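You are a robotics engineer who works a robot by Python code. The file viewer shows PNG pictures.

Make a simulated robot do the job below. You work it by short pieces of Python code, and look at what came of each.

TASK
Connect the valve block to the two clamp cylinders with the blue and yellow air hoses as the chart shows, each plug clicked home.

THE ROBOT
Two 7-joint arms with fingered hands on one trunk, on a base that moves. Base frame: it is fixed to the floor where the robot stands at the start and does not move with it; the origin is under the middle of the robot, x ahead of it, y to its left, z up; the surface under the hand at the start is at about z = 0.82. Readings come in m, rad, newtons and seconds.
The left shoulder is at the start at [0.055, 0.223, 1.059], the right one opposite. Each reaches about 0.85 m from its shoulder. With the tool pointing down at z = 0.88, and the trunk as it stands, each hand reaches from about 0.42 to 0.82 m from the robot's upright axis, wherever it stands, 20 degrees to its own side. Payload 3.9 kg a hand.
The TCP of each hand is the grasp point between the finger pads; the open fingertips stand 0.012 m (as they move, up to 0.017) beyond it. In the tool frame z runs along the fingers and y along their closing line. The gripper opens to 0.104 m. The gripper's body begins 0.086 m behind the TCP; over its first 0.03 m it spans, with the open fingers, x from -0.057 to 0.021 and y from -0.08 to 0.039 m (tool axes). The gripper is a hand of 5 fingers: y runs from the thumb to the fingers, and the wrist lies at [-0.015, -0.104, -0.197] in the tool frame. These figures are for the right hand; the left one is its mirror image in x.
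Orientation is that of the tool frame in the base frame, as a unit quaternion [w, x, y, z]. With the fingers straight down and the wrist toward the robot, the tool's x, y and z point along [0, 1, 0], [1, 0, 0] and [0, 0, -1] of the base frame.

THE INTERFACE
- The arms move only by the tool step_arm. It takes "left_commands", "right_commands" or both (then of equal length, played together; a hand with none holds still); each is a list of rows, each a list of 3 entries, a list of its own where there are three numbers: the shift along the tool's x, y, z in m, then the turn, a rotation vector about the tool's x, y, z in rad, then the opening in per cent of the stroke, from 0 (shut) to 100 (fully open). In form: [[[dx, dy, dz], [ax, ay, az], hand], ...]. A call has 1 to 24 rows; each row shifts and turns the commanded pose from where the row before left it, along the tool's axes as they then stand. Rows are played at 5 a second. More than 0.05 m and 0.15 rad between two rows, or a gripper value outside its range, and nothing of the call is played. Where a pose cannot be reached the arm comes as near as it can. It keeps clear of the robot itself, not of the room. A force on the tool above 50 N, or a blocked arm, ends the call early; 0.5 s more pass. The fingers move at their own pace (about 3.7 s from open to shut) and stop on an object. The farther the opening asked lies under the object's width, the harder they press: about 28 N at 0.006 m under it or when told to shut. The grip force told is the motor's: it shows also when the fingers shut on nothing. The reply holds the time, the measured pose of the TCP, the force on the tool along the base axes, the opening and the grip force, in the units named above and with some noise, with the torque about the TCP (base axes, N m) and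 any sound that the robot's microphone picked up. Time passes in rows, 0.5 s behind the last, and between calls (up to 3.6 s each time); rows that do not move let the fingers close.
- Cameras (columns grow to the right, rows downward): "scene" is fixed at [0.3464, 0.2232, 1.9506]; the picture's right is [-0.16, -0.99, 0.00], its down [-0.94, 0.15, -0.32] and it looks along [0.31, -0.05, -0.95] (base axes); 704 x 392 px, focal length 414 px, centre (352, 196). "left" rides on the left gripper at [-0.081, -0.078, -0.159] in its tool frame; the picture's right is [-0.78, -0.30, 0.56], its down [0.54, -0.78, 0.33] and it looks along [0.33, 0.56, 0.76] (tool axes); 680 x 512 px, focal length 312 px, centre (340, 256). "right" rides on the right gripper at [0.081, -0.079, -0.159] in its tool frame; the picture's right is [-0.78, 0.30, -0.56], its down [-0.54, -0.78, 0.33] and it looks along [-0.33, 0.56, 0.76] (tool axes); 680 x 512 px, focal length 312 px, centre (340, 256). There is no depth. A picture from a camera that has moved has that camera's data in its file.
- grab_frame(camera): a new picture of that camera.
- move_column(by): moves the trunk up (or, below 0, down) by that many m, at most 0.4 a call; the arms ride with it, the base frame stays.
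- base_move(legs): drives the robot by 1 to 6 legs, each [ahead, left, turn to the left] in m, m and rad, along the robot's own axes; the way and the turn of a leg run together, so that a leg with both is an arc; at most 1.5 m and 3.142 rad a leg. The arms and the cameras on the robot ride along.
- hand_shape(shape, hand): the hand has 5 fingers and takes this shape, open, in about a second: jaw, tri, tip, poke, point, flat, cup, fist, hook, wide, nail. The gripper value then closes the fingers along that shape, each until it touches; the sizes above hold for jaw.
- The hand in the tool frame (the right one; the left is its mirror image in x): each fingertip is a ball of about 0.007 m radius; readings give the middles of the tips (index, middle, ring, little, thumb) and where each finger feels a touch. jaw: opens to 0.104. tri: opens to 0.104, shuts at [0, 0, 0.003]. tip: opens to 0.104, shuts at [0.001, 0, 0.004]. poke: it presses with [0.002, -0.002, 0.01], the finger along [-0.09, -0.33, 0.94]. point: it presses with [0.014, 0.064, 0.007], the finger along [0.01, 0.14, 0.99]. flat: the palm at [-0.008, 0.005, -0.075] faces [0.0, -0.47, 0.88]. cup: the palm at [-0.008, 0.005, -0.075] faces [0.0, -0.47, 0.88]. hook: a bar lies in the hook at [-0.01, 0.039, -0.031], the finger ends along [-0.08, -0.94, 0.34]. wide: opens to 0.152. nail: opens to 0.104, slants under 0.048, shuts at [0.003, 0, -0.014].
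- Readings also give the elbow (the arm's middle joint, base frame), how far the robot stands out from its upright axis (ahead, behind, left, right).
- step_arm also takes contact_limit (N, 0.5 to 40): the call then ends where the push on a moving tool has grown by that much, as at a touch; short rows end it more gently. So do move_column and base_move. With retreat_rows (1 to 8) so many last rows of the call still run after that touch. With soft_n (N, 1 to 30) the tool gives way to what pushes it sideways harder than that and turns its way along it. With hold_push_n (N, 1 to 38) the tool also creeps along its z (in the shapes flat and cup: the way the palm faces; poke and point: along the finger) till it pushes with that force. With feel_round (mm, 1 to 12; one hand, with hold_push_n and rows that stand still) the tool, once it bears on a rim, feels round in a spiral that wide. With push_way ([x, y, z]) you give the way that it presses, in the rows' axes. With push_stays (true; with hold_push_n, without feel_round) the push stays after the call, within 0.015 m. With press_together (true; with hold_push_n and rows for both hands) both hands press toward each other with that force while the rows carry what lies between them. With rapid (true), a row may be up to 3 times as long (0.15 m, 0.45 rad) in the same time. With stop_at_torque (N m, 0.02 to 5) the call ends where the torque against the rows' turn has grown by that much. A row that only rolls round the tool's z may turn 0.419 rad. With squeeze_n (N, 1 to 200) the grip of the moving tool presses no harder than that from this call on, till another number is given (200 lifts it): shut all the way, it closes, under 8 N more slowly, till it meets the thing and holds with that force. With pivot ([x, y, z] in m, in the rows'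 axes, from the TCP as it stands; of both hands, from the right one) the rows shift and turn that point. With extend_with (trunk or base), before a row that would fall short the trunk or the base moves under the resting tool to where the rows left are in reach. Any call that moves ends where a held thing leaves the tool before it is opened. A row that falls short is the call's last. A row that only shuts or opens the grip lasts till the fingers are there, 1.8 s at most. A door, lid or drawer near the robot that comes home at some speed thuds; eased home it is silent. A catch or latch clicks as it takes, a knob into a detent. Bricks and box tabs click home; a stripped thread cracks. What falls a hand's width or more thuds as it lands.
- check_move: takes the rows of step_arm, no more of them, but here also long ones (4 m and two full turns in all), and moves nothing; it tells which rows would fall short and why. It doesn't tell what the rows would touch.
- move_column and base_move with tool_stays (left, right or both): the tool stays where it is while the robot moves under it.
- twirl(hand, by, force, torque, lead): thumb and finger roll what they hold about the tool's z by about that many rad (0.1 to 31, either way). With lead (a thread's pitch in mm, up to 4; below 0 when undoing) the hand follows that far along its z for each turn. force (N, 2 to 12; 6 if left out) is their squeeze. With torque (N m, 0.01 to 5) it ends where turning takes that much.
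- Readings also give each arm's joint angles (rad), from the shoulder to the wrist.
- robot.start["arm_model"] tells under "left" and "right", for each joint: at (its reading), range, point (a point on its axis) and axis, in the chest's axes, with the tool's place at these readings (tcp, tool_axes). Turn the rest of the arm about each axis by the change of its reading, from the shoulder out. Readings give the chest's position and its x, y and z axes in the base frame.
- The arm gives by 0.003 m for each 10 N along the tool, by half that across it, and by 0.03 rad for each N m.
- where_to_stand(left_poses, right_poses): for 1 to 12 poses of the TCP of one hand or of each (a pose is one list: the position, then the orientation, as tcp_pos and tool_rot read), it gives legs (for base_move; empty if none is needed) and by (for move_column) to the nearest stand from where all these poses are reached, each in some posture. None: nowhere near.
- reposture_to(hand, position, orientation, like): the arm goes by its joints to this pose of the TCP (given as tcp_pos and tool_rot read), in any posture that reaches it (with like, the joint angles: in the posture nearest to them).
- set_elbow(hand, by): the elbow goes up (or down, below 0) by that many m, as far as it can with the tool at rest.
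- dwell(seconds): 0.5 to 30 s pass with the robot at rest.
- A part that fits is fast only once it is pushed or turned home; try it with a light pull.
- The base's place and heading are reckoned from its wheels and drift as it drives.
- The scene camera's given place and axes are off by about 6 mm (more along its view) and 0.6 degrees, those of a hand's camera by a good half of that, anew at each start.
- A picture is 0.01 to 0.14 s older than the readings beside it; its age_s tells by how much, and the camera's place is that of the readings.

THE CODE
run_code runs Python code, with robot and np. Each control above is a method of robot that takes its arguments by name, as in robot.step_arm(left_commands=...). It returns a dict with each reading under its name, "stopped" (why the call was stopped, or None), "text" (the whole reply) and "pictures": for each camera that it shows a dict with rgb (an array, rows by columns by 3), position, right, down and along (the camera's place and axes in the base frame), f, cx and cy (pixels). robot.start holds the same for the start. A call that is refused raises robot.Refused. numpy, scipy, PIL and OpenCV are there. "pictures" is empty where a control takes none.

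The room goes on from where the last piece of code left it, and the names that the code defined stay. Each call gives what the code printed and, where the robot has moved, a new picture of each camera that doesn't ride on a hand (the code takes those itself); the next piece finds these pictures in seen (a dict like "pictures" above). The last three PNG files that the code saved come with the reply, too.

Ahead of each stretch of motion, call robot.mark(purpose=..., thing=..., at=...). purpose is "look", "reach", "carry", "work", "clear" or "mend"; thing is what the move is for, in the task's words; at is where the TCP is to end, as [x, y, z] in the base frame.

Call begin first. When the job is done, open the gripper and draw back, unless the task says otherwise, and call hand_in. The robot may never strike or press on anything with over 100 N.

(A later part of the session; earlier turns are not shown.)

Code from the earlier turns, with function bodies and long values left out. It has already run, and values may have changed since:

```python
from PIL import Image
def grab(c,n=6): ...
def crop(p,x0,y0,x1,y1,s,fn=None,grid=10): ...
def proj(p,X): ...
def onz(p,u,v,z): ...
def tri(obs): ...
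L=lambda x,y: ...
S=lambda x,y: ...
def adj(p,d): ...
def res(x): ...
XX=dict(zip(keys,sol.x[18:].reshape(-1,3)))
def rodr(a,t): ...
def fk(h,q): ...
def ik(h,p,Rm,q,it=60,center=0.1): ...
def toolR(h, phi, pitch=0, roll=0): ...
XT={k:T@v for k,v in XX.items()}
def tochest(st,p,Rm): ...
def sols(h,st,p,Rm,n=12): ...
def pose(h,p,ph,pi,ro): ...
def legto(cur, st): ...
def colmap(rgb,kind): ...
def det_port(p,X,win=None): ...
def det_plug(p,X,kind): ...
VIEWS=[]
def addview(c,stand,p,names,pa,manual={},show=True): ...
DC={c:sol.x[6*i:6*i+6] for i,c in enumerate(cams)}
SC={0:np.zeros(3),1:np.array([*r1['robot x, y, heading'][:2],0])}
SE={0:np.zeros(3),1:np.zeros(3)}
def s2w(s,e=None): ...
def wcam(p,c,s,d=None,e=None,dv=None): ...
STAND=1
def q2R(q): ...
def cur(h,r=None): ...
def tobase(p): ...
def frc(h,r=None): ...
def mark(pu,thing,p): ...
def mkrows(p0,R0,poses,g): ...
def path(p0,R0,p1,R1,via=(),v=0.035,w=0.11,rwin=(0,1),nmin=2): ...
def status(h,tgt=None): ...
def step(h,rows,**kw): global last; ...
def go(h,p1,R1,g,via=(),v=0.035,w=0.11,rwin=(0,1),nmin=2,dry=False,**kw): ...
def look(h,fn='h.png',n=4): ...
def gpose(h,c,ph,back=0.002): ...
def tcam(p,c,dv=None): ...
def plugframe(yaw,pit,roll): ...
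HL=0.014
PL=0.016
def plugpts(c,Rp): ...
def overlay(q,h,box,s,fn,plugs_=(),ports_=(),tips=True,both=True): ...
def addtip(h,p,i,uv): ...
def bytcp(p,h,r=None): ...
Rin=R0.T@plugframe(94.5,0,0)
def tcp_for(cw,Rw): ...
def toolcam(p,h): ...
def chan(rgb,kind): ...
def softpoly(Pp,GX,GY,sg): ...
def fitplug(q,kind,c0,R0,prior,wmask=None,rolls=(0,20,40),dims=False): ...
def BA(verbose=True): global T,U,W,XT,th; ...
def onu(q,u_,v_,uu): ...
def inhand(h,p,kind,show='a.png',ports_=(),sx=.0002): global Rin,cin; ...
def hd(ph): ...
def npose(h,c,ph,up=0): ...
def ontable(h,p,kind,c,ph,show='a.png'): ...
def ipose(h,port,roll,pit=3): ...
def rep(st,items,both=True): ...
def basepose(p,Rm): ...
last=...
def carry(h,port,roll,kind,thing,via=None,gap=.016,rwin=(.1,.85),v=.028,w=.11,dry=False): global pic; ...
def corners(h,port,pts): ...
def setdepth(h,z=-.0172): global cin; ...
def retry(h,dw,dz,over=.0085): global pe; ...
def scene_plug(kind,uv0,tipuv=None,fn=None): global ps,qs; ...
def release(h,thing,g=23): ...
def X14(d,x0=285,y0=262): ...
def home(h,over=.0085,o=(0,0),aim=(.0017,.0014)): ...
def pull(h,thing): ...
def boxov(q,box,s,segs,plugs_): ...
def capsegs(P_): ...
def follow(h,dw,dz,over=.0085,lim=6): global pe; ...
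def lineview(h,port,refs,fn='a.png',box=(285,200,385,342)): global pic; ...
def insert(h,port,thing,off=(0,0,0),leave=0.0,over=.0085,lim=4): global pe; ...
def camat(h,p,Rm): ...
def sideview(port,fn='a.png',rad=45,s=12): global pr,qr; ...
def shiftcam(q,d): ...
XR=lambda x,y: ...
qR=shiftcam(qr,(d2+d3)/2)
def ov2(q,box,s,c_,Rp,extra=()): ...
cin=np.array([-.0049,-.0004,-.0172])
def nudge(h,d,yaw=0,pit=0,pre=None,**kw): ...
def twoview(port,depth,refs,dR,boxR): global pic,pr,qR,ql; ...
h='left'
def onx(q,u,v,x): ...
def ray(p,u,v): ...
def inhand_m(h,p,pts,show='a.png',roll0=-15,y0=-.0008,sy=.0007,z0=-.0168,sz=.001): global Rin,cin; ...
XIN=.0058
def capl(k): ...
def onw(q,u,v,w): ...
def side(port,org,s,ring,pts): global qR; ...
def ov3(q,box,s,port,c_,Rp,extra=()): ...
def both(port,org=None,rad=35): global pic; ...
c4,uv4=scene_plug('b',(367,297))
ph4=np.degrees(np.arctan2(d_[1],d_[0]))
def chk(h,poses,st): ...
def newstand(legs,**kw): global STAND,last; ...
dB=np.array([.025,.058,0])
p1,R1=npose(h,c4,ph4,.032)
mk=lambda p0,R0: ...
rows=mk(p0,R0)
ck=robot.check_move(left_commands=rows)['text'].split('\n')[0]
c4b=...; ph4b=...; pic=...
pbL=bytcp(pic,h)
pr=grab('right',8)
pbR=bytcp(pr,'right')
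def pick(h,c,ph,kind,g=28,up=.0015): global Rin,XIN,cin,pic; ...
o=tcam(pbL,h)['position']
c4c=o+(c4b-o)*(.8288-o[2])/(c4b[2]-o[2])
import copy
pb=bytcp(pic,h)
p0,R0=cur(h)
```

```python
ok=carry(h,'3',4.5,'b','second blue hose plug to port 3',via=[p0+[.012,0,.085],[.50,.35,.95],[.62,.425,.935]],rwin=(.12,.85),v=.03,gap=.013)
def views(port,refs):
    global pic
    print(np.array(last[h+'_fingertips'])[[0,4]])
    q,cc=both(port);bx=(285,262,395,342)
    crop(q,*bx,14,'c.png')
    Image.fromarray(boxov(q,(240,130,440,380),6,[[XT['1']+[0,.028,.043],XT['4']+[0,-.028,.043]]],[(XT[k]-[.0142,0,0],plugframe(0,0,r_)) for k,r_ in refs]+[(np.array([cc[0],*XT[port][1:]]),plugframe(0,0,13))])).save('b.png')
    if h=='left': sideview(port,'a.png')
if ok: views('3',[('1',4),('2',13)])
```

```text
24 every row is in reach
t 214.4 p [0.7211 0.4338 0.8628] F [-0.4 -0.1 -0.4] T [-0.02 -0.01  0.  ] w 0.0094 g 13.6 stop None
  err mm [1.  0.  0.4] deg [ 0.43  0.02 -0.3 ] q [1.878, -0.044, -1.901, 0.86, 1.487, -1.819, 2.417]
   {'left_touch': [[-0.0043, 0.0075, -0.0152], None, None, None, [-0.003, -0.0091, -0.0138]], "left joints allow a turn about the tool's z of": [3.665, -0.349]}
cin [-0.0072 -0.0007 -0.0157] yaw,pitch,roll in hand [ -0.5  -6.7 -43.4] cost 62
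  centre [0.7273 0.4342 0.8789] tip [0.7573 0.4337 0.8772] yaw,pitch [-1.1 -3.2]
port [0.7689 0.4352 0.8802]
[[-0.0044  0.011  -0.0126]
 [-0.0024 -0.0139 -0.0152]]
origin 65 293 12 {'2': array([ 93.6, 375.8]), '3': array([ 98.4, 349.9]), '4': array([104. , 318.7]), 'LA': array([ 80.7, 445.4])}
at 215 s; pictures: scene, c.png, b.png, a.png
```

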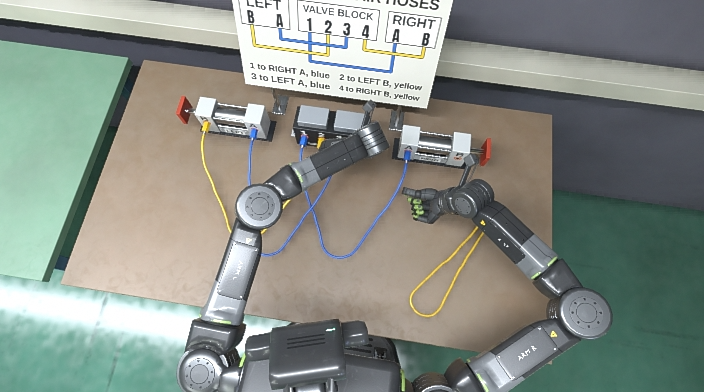

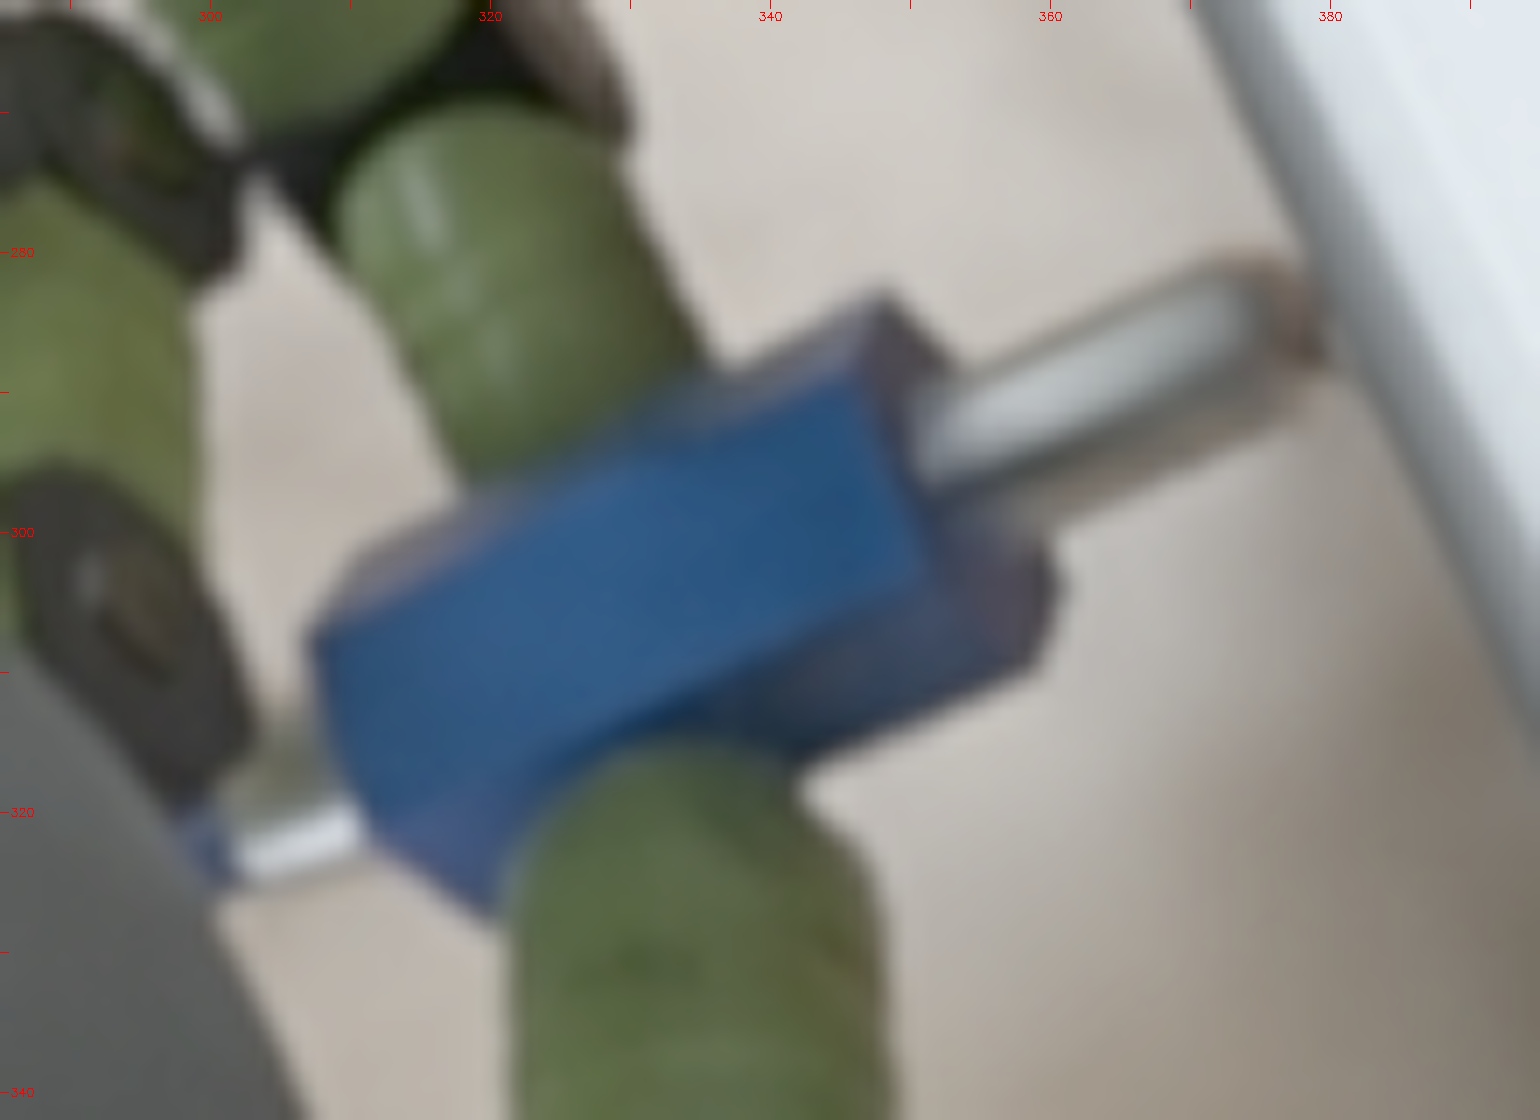

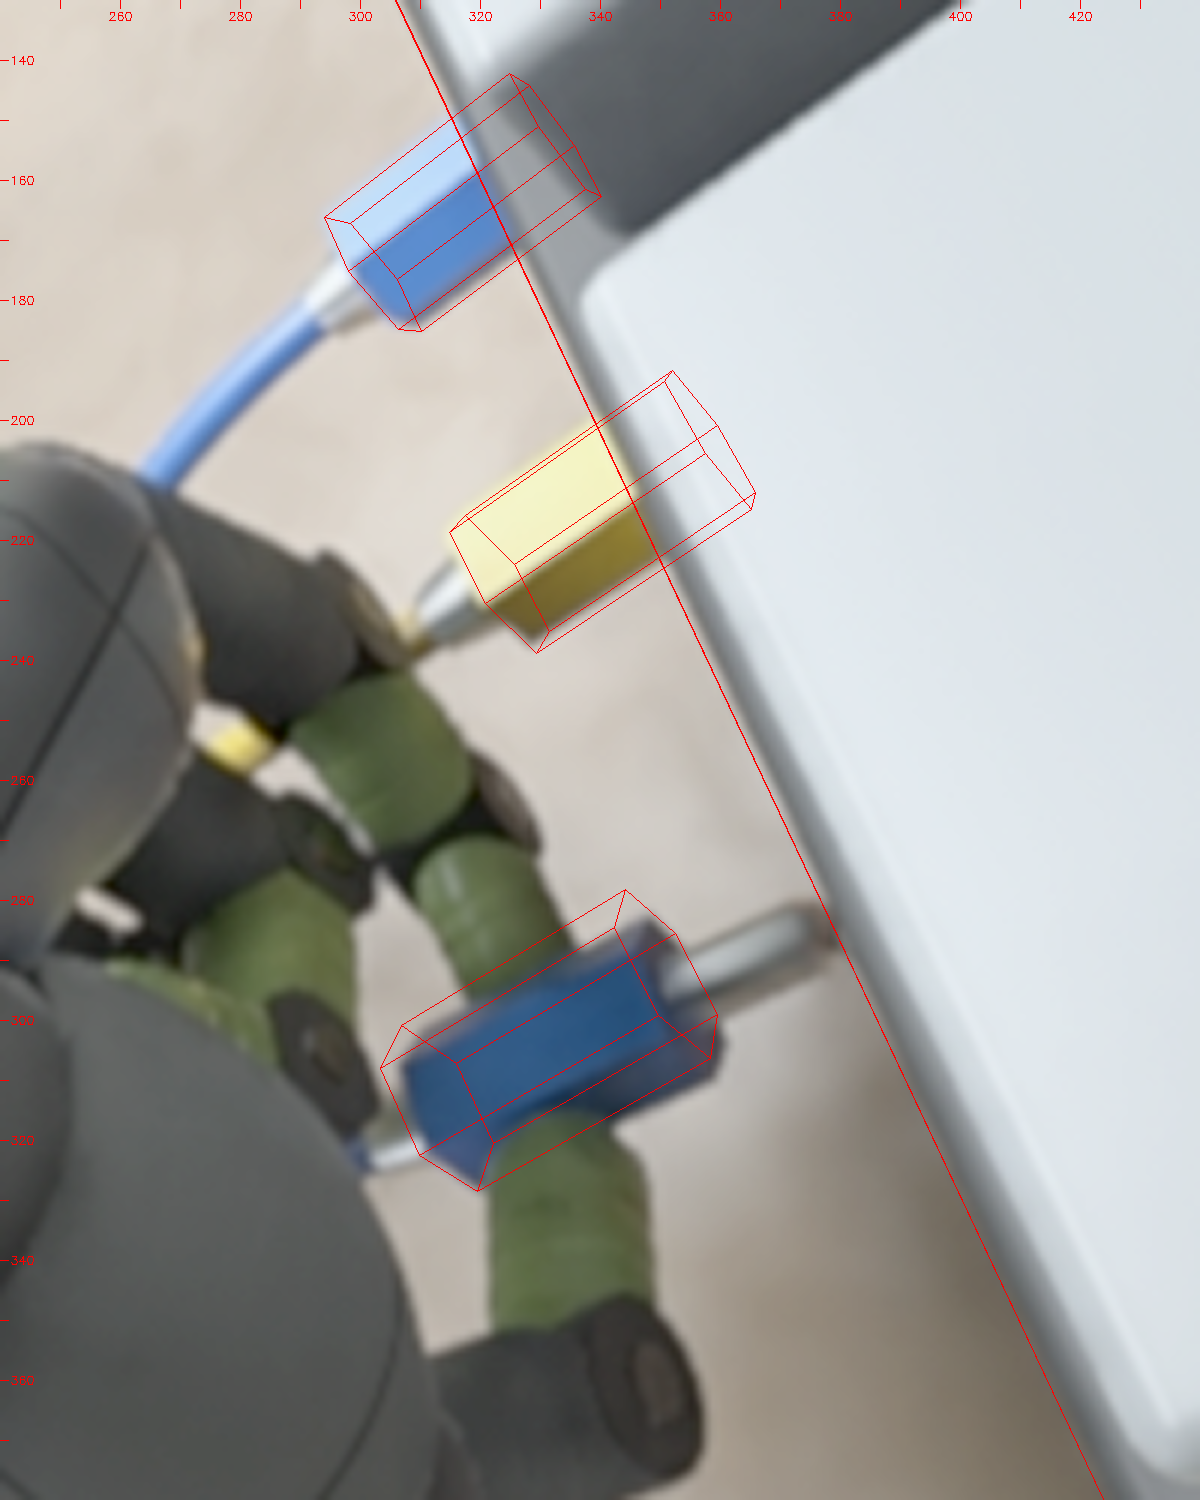

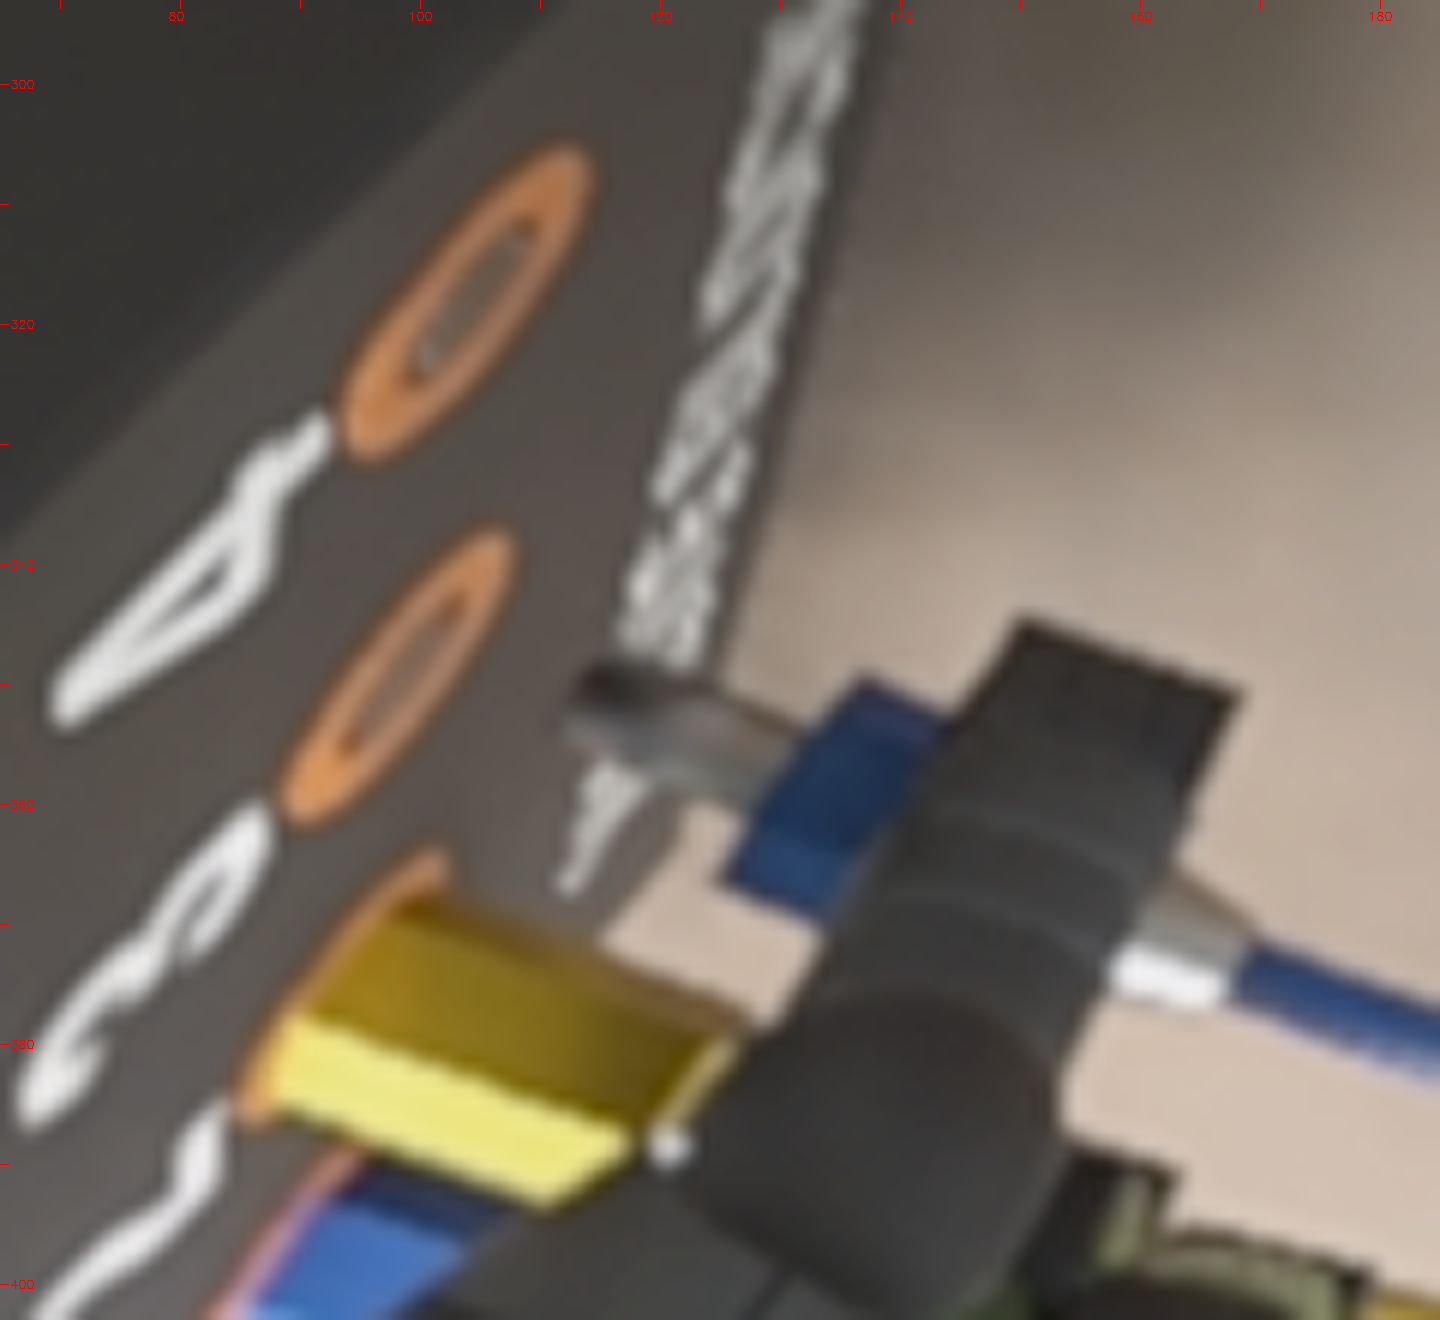

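```python
inhand_m(h,pic,X14(dict(A=(882,283),B=(850,378),C=(920,578),D=(1040,672),E=(1068,582),a=(358,548),b=(305,635),c=(360,828),d=(497,930),tip=(1299,312))),show='c.png',roll0=-20)
setdepth(h,-.0165)
side('3',(65,293),12,(398,680),dict(tip=(HL+PL,(575,692)),front=(HL,(788,774)),rear=(-HL-.008,(1242,968))))
p0,R0=cur(h);ax=R0@Rin[:,0];print(np.degrees([np.arctan2(ax[1],ax[0]),np.arcsin(ax[2])]))
Image.fromarray(ov3(qR,(80,325,180,400),14,'3',XT['3']-[.0415,0,0],plugframe(0,0,13),[(XT['2']-[.0142,0,0],plugframe(0,0,13))])).save('a.png')
```

```text
cin [-0.0069 -0.0002 -0.0143] ypr [-5.1 -2.5 14. ] sd [0.3 0.3 0.6 0.5 0.8 1. ] cost 15.3
  centre [0.7271 0.4347 0.8774] tip [0.7569 0.4319 0.8781] yaw,pitch [-5.3  1.3]
cin [-0.0081 -0.0014 -0.0165]
shift [-0.1927 -0.2316]
tip side [-11.3  -3.3  -2.3] hand [-11.5  -3.3  -2.3] model [-10.9  -4.4   0.3]
front side [-27.2  -1.5  -3.3] hand [-28.   -1.5  -3.3] model [-26.8  -2.9  -0.1]
rear side [-64.    1.7  -3.8] hand [-64.3   1.7  -3.8] model [-62.7   0.4  -0.9]
[-5.3231  1.2877]
at 215 s; pictures: c.png, a.png
```

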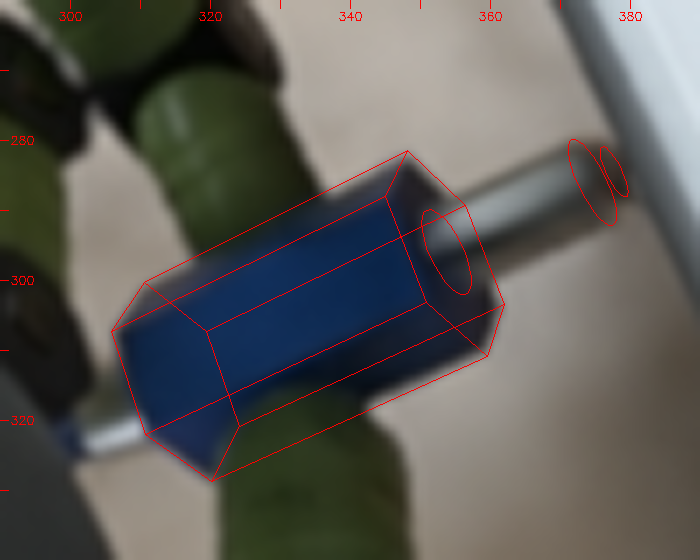

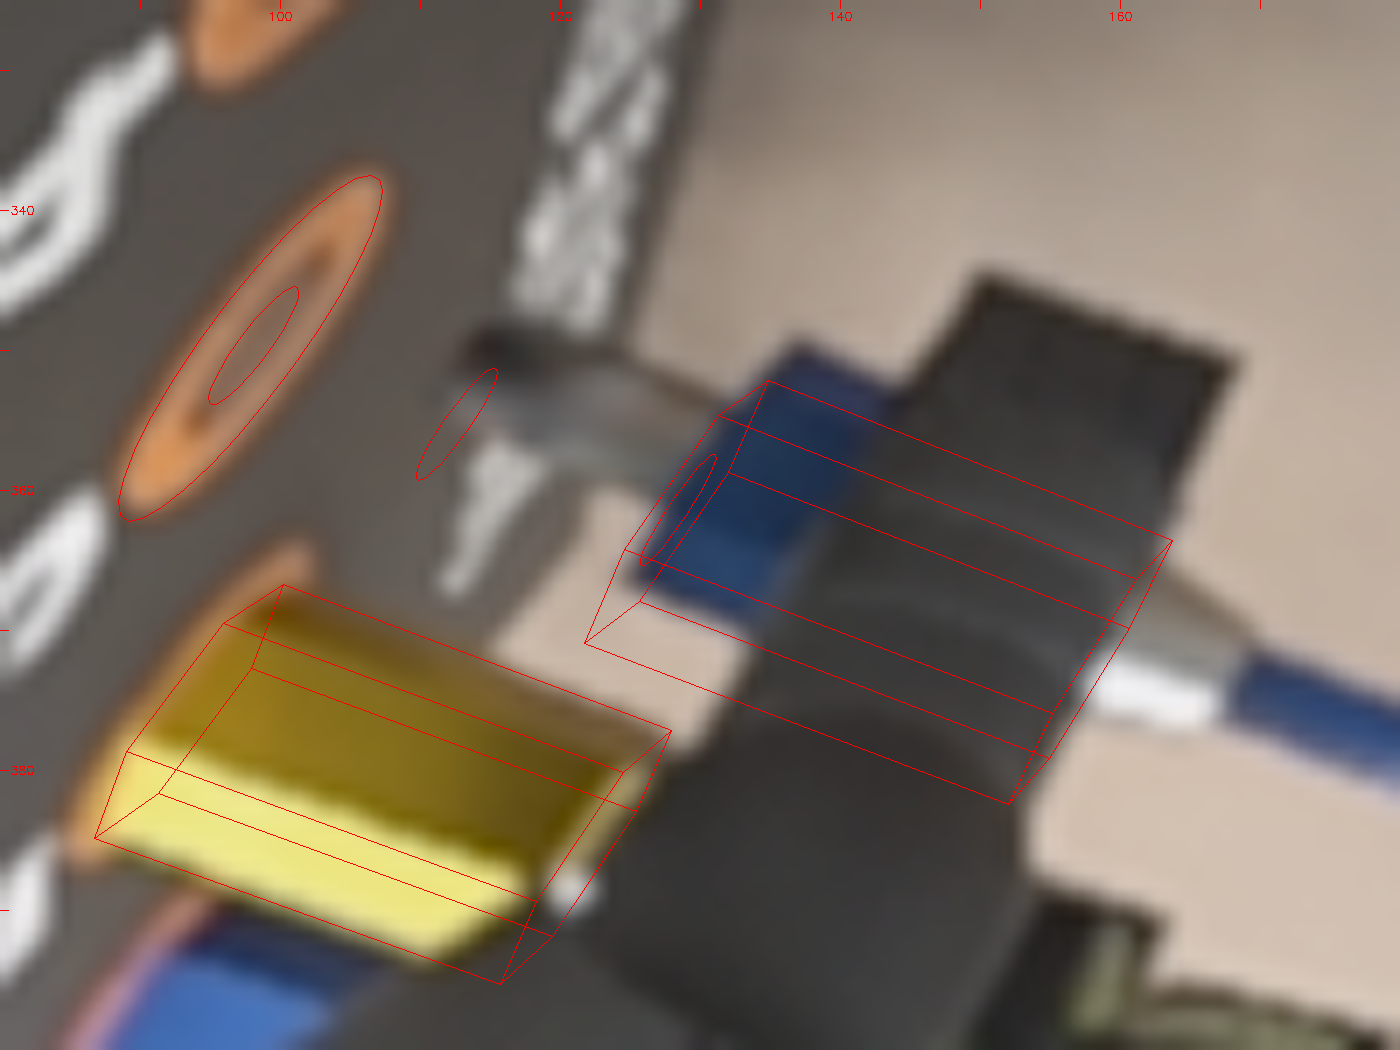

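```python
setdepth(h,-.0138);p0,R0=cur(h);pe=p0+[.0113+.0142,.0016,.0025]
mark('work','second blue hose plug into port 3',pe)
nudge(h,[.0085,.0015,.0025],yaw=4)
views('3',[('1',4),('2',13)])
```

```text
cin [-0.0066  0.0001 -0.0138]
t 215.4 p [0.7294 0.4345 0.8633] F [-0.1  0.9 -0.4] T [ 0.01 -0.02  0.  ] w 0.0093 g 13.6 stop None
   {'left_touch': [[-0.0035, 0.0069, -0.0137], None, None, None, [-0.0028, -0.0091, -0.0142]], "left joints allow a turn about the tool's z of": [3.665, -0.175]}
[[-0.0044  0.011  -0.0126]
 [-0.0024 -0.0139 -0.0152]]
origin 65 293 12 {'2': array([ 93.2, 376.3]), '3': array([ 97.9, 350.4]), '4': array([103.5, 319.3]), 'LA': array([ 80.4, 445.6])}
at 216 s; pictures: scene, c.png, b.png, a.png
```

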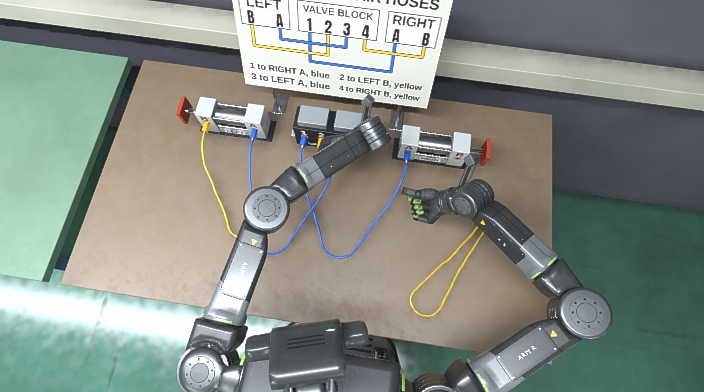

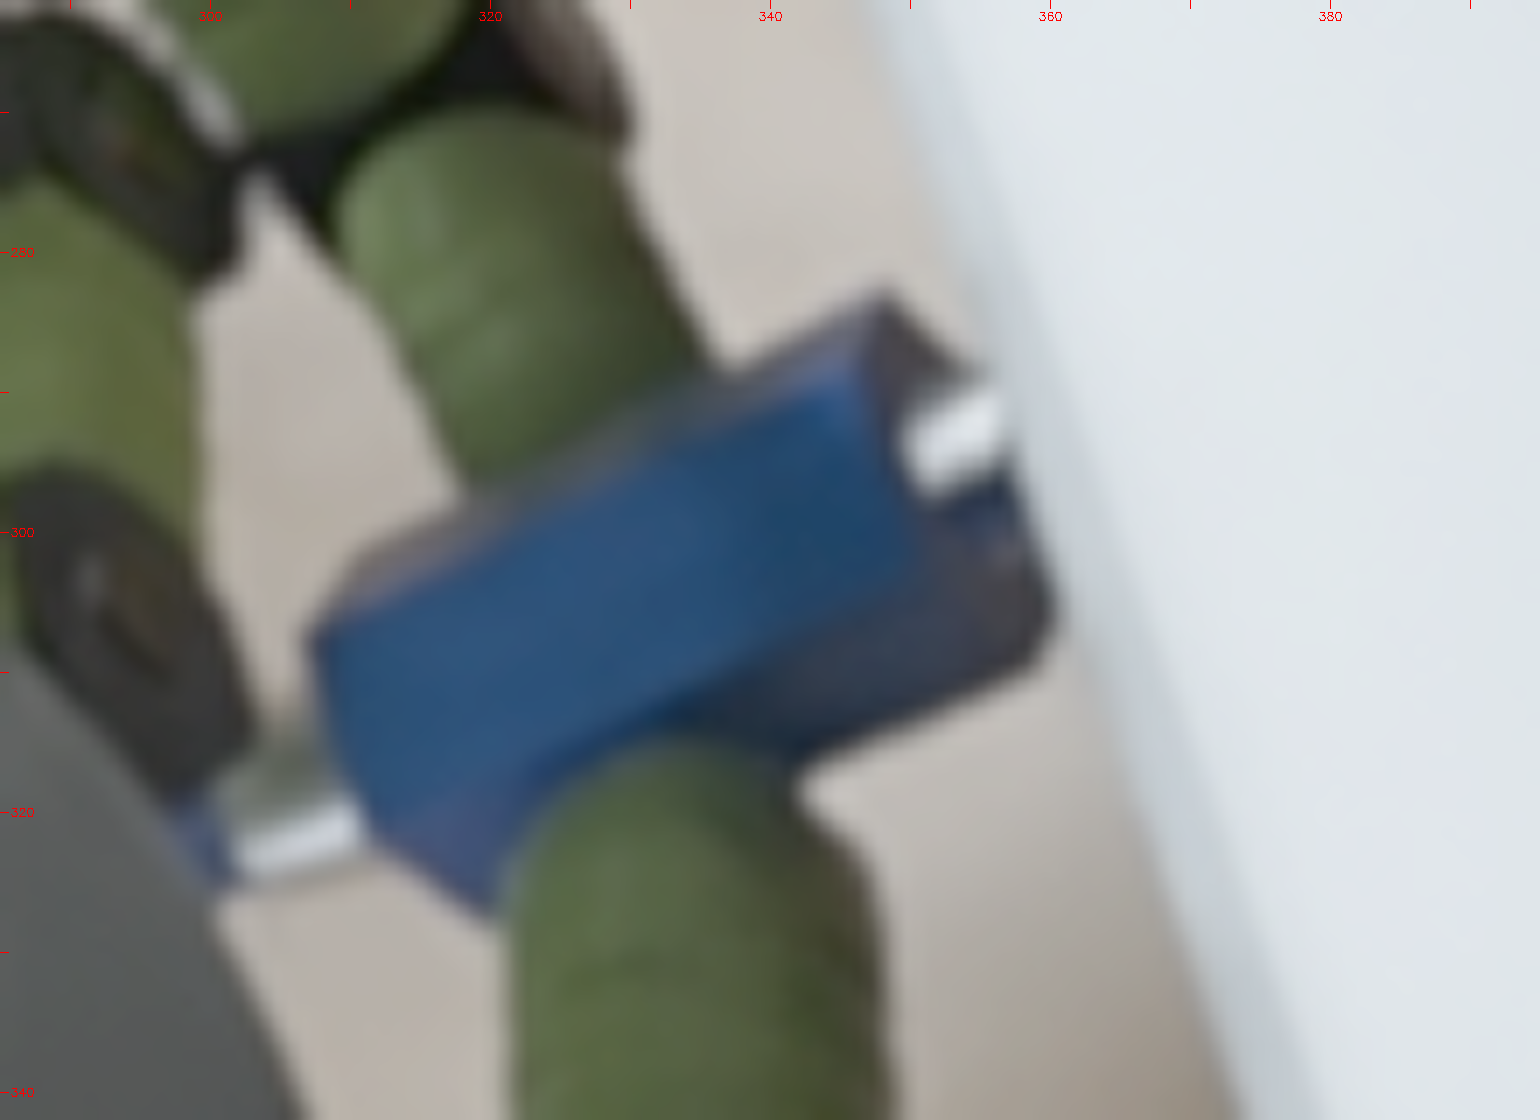

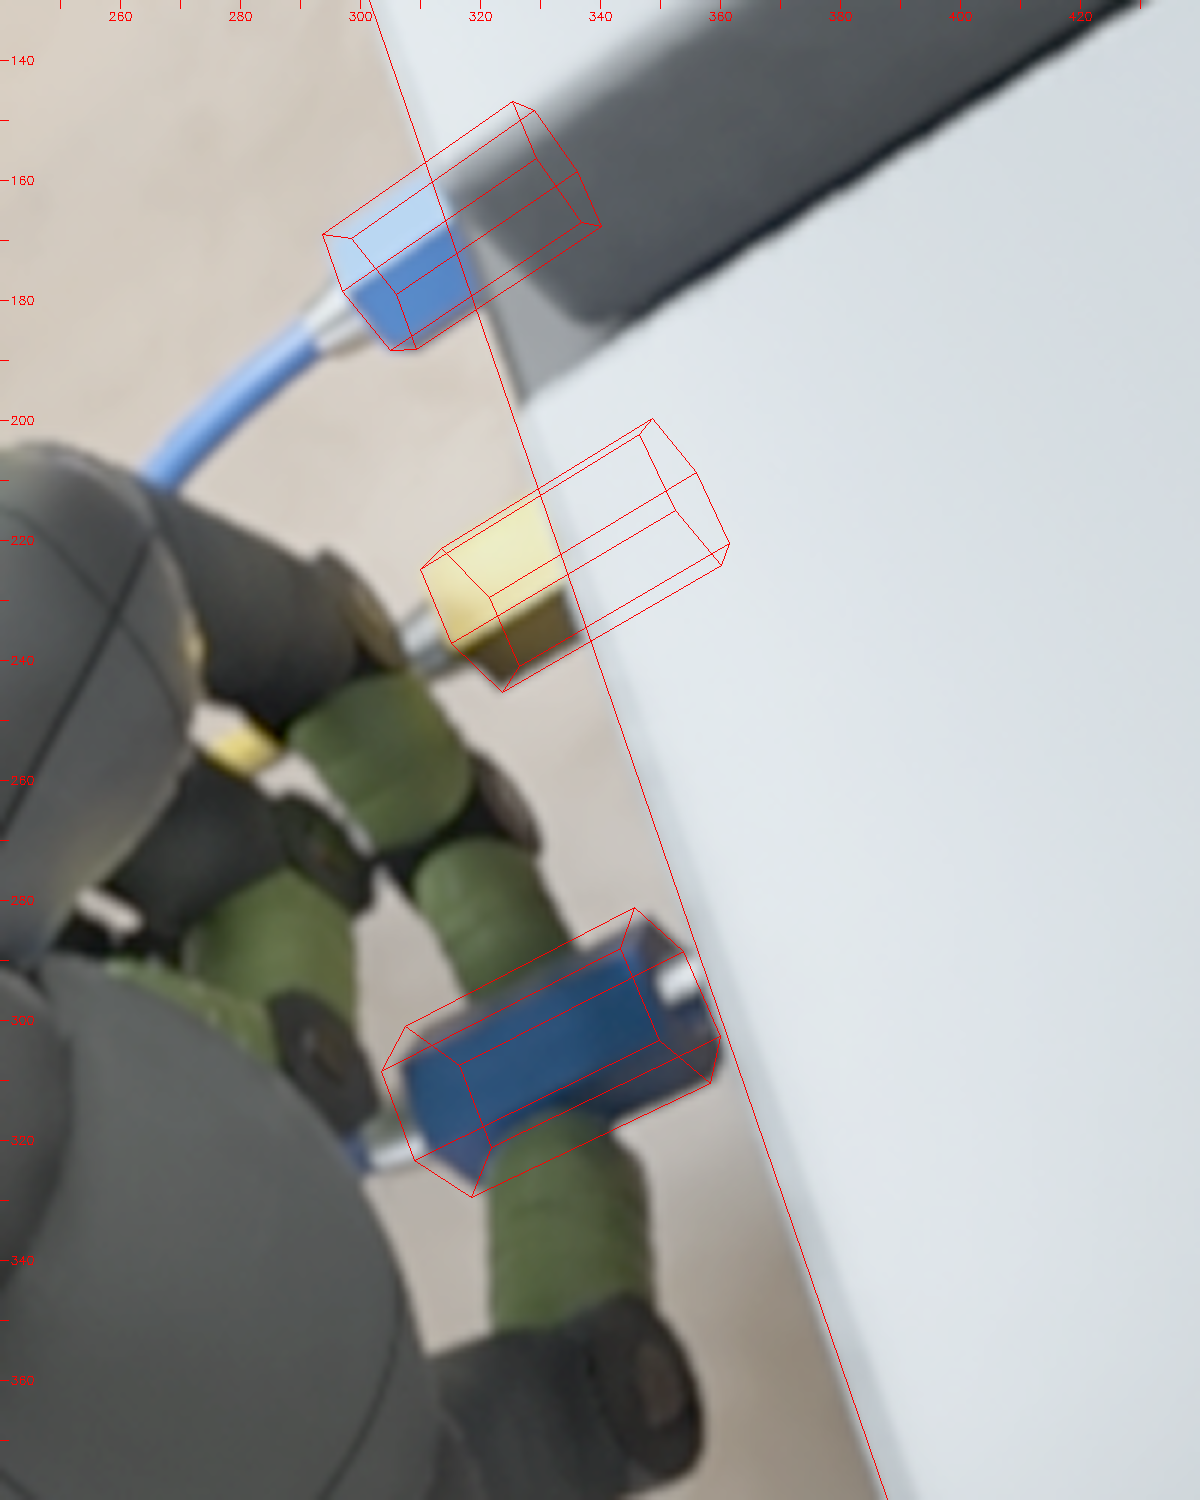

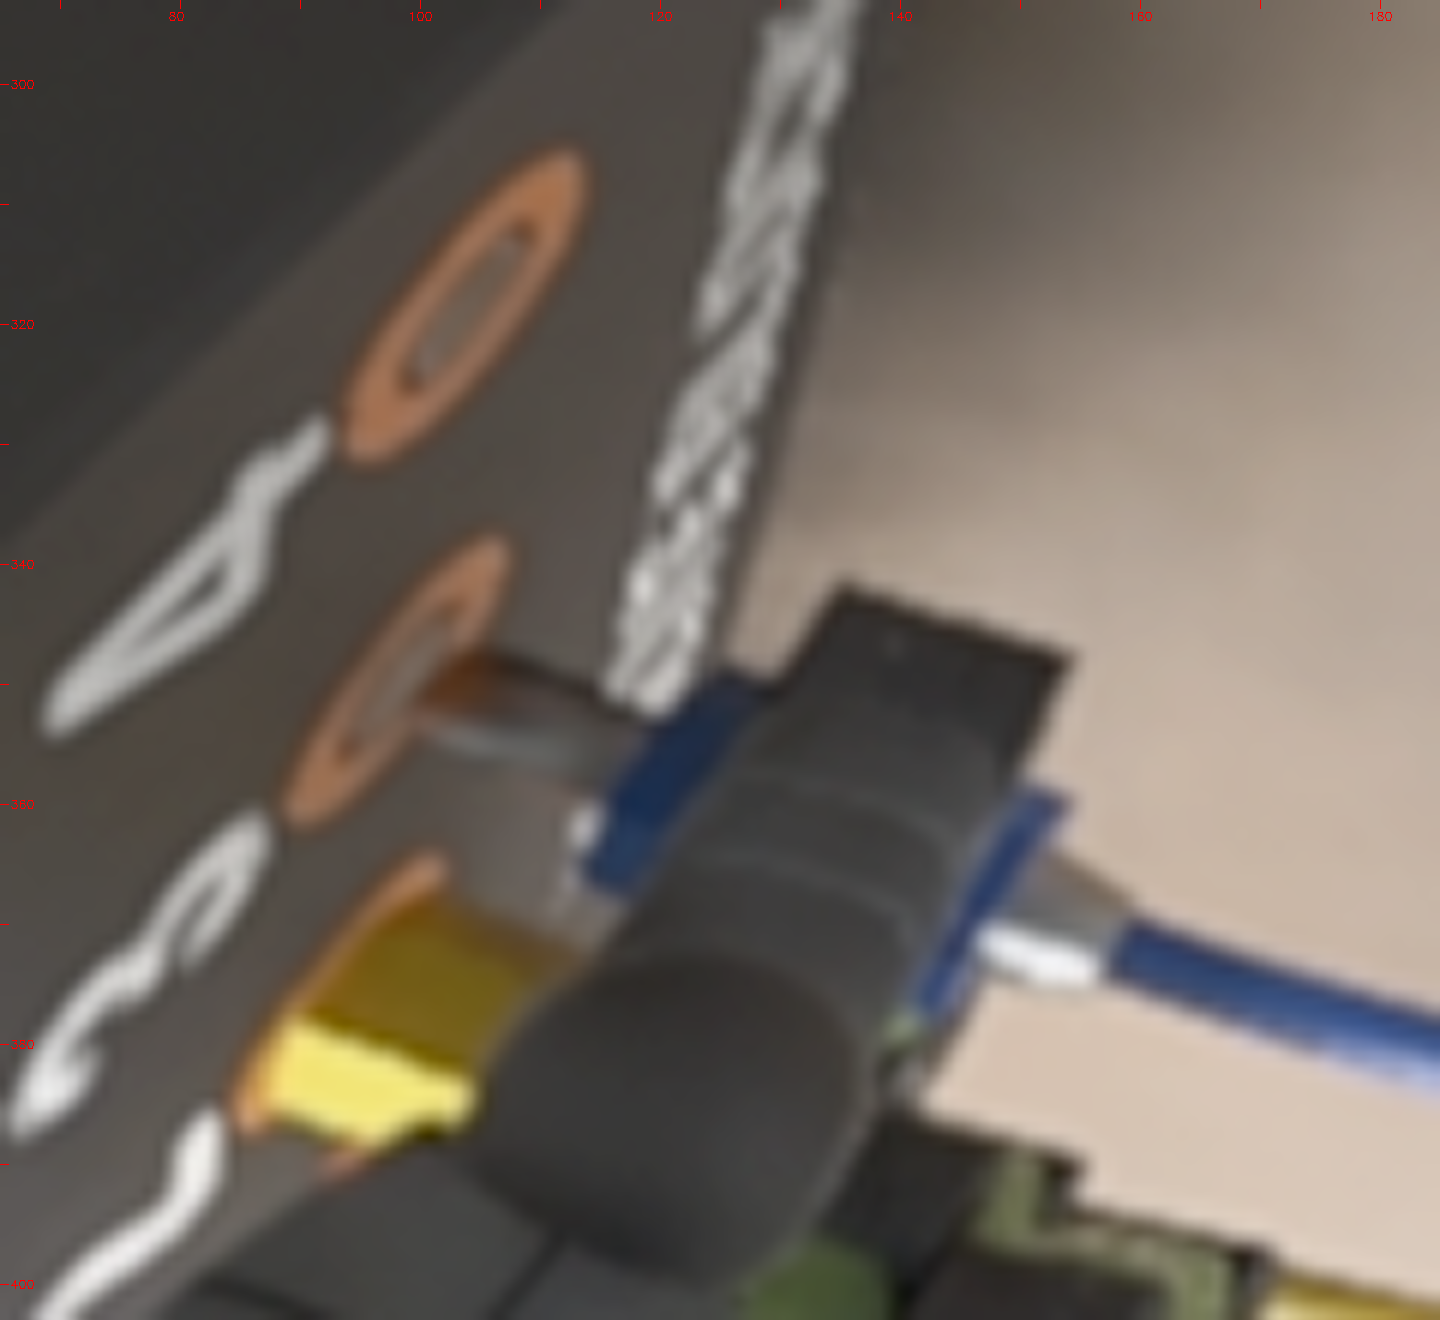

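```python
side('3',(65,293),12,(396,683),dict(tip=(HL+PL,(435,690)),front=(HL,(653,772)),rear=(-HL,(1002,911))))
p0,R0=cur(h);ax=R0@Rin[:,0];print(np.degrees([np.arctan2(ax[1],ax[0]),np.arcsin(ax[2])]),last['left_joint angles'])
Image.fromarray(ov3(qR,(80,325,180,400),14,'3',XT['3']-[.033,0,0],plugframe(0,0,13),[(XT['2']-[.0142,0,0],plugframe(0,0,13))])).save('a.png')
go(h,p0+[.026,0,0],R0,0,dry=True)
```

```text
shift [ 0.1229 -0.4935]
tip side [-2.7 -0.9 -0.1] hand [-3.1 -0.9 -0.1] model [-3.7 -0.  -2.2]
front side [-18.9  -0.5  -0.5] hand [-18.9  -0.5  -0.5] model [-19.7   0.3  -2.5]
rear side [-46.1  -0.1  -0.4] hand [-46.2  -0.1  -0.4] model [-47.7   1.   -3.1]
[-1.385   1.1321] [1.826, -0.089, -1.817, 0.719, 1.403, -1.873, 2.391]
3 every row is in reach
left fingertips at the last pose, as now bent (base frame): [[0.847, 0.175, 0.878], [0.829, 0.17, 0.923], [0.813, 0.173, 0.93], [0.801, 0.175, 0.934], [0.839, 0.152, 0.881]]
at 216 s; pictures: scene, a.png
```

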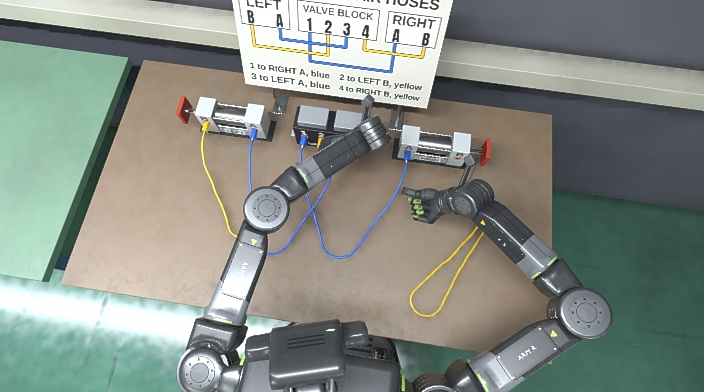

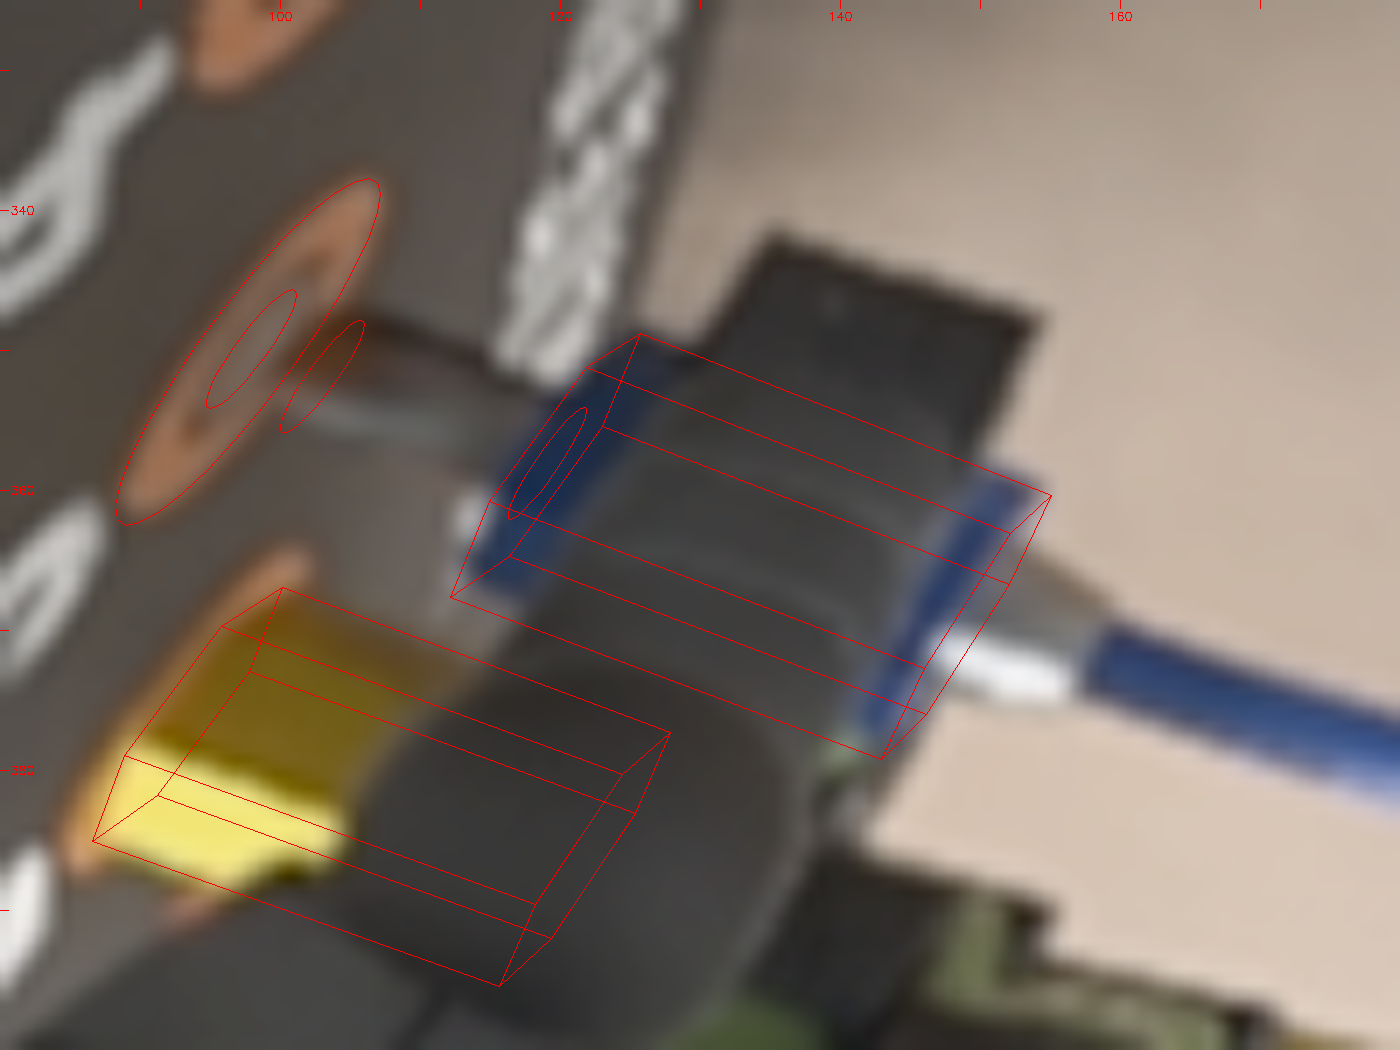

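```python
def follow(h,dw,dz,over=.0085,lim=6):
    global pe
    p0,R0=cur(h);o=np.array([0,dw,dz]);pe=np.array([pe[0],p0[1],p0[2]])+o;d=pe[0]-.0142+.006-p0[0];n=max(3,int(np.ceil(d/.002)))
    poses=[(p0+o*min(1,i/2)+[d*i/n,0,0],R0) for i in range(1,n+1)]
    step(h,mkrows(p0,R0,poses,0),contact_limit=lim);status(h,poses[-1])
    dep=(cur(h)[0]-pe)[0]+.0142;print('depth',dep);f=frc(h)[0]
    if f[0]<-5.5 or dep<.003: return False
    return home(h,over,f[1:]*.0003)
pe=p0+[.003+.0142,0,0]
ok=follow(h,.0005,.0002)
if ok: print('holds',pull(h,'blue hose plug in port 3'))
sideview('3','a.png',s=9)
```

```text
t 217.0 p [0.7371 0.434  0.8656] F [-3.1 -0.1 -0.2] T [ 0.04 -0.03 -0.01] w 0.0092 g 13.9 stop None
  err mm [-1.3 -1.   2.1] deg [ 0.12 -0.07  0.59] q [1.794, -0.124, -1.758, 0.621, 1.323, -1.887, 2.337]
   {'left_touch': [[-0.004, 0.0079, -0.0143], None, None, None, [-0.0022, -0.0088, -0.0133]], "left joints allow a turn about the tool's z of": [3.665, -0.175]}
depth 0.004656103314140913
t 219.1 p [0.7515 0.4336 0.8663] F [-17.    4.2  -2.8] T [-0.09 -0.2   0.08] w 0.0066 g 23.9 stop None
  err mm [ 4.9 -1.4  2.8] deg [-0.16  0.2   0.1 ] q [1.763, -0.272, -1.778, 0.288, 1.29, -1.836, 2.157]
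   {'left_touch': [[-0.0026, 0.0082, -0.0127], None, None, None, [-0.001, -0.007, -0.0151]], "left joints allow a turn about the tool's z of": [3.316, 0.0], 'heard': 'snap'}
t 220.4 p [0.7474 0.4342 0.8657] F [ 9.9 -1.1 -0.6] T [ 0.03  0.13 -0.11] w 0.0073 g 24.0 stop None
  err mm [ 0.8 -0.8  2.2] deg [-0.03 -0.38 -0.46] q [1.787, -0.162, -1.754, 0.529, 1.3, -1.869, 2.278]
   {'left_touch': [[-0.0042, 0.0074, -0.014], None, None, None, [-0.004, -0.0081, -0.015]], "left joints allow a turn about the tool's z of": [3.491, 0.0]}
holds True
origin 64 293 9 {'2': array([ 92.8, 375.9]), '3': array([ 97.4, 350.2]), '4': array([102.9, 319.1]), 'LA': array([ 80.2, 445. ])}
at 220 s; pictures: scene, a.png
```

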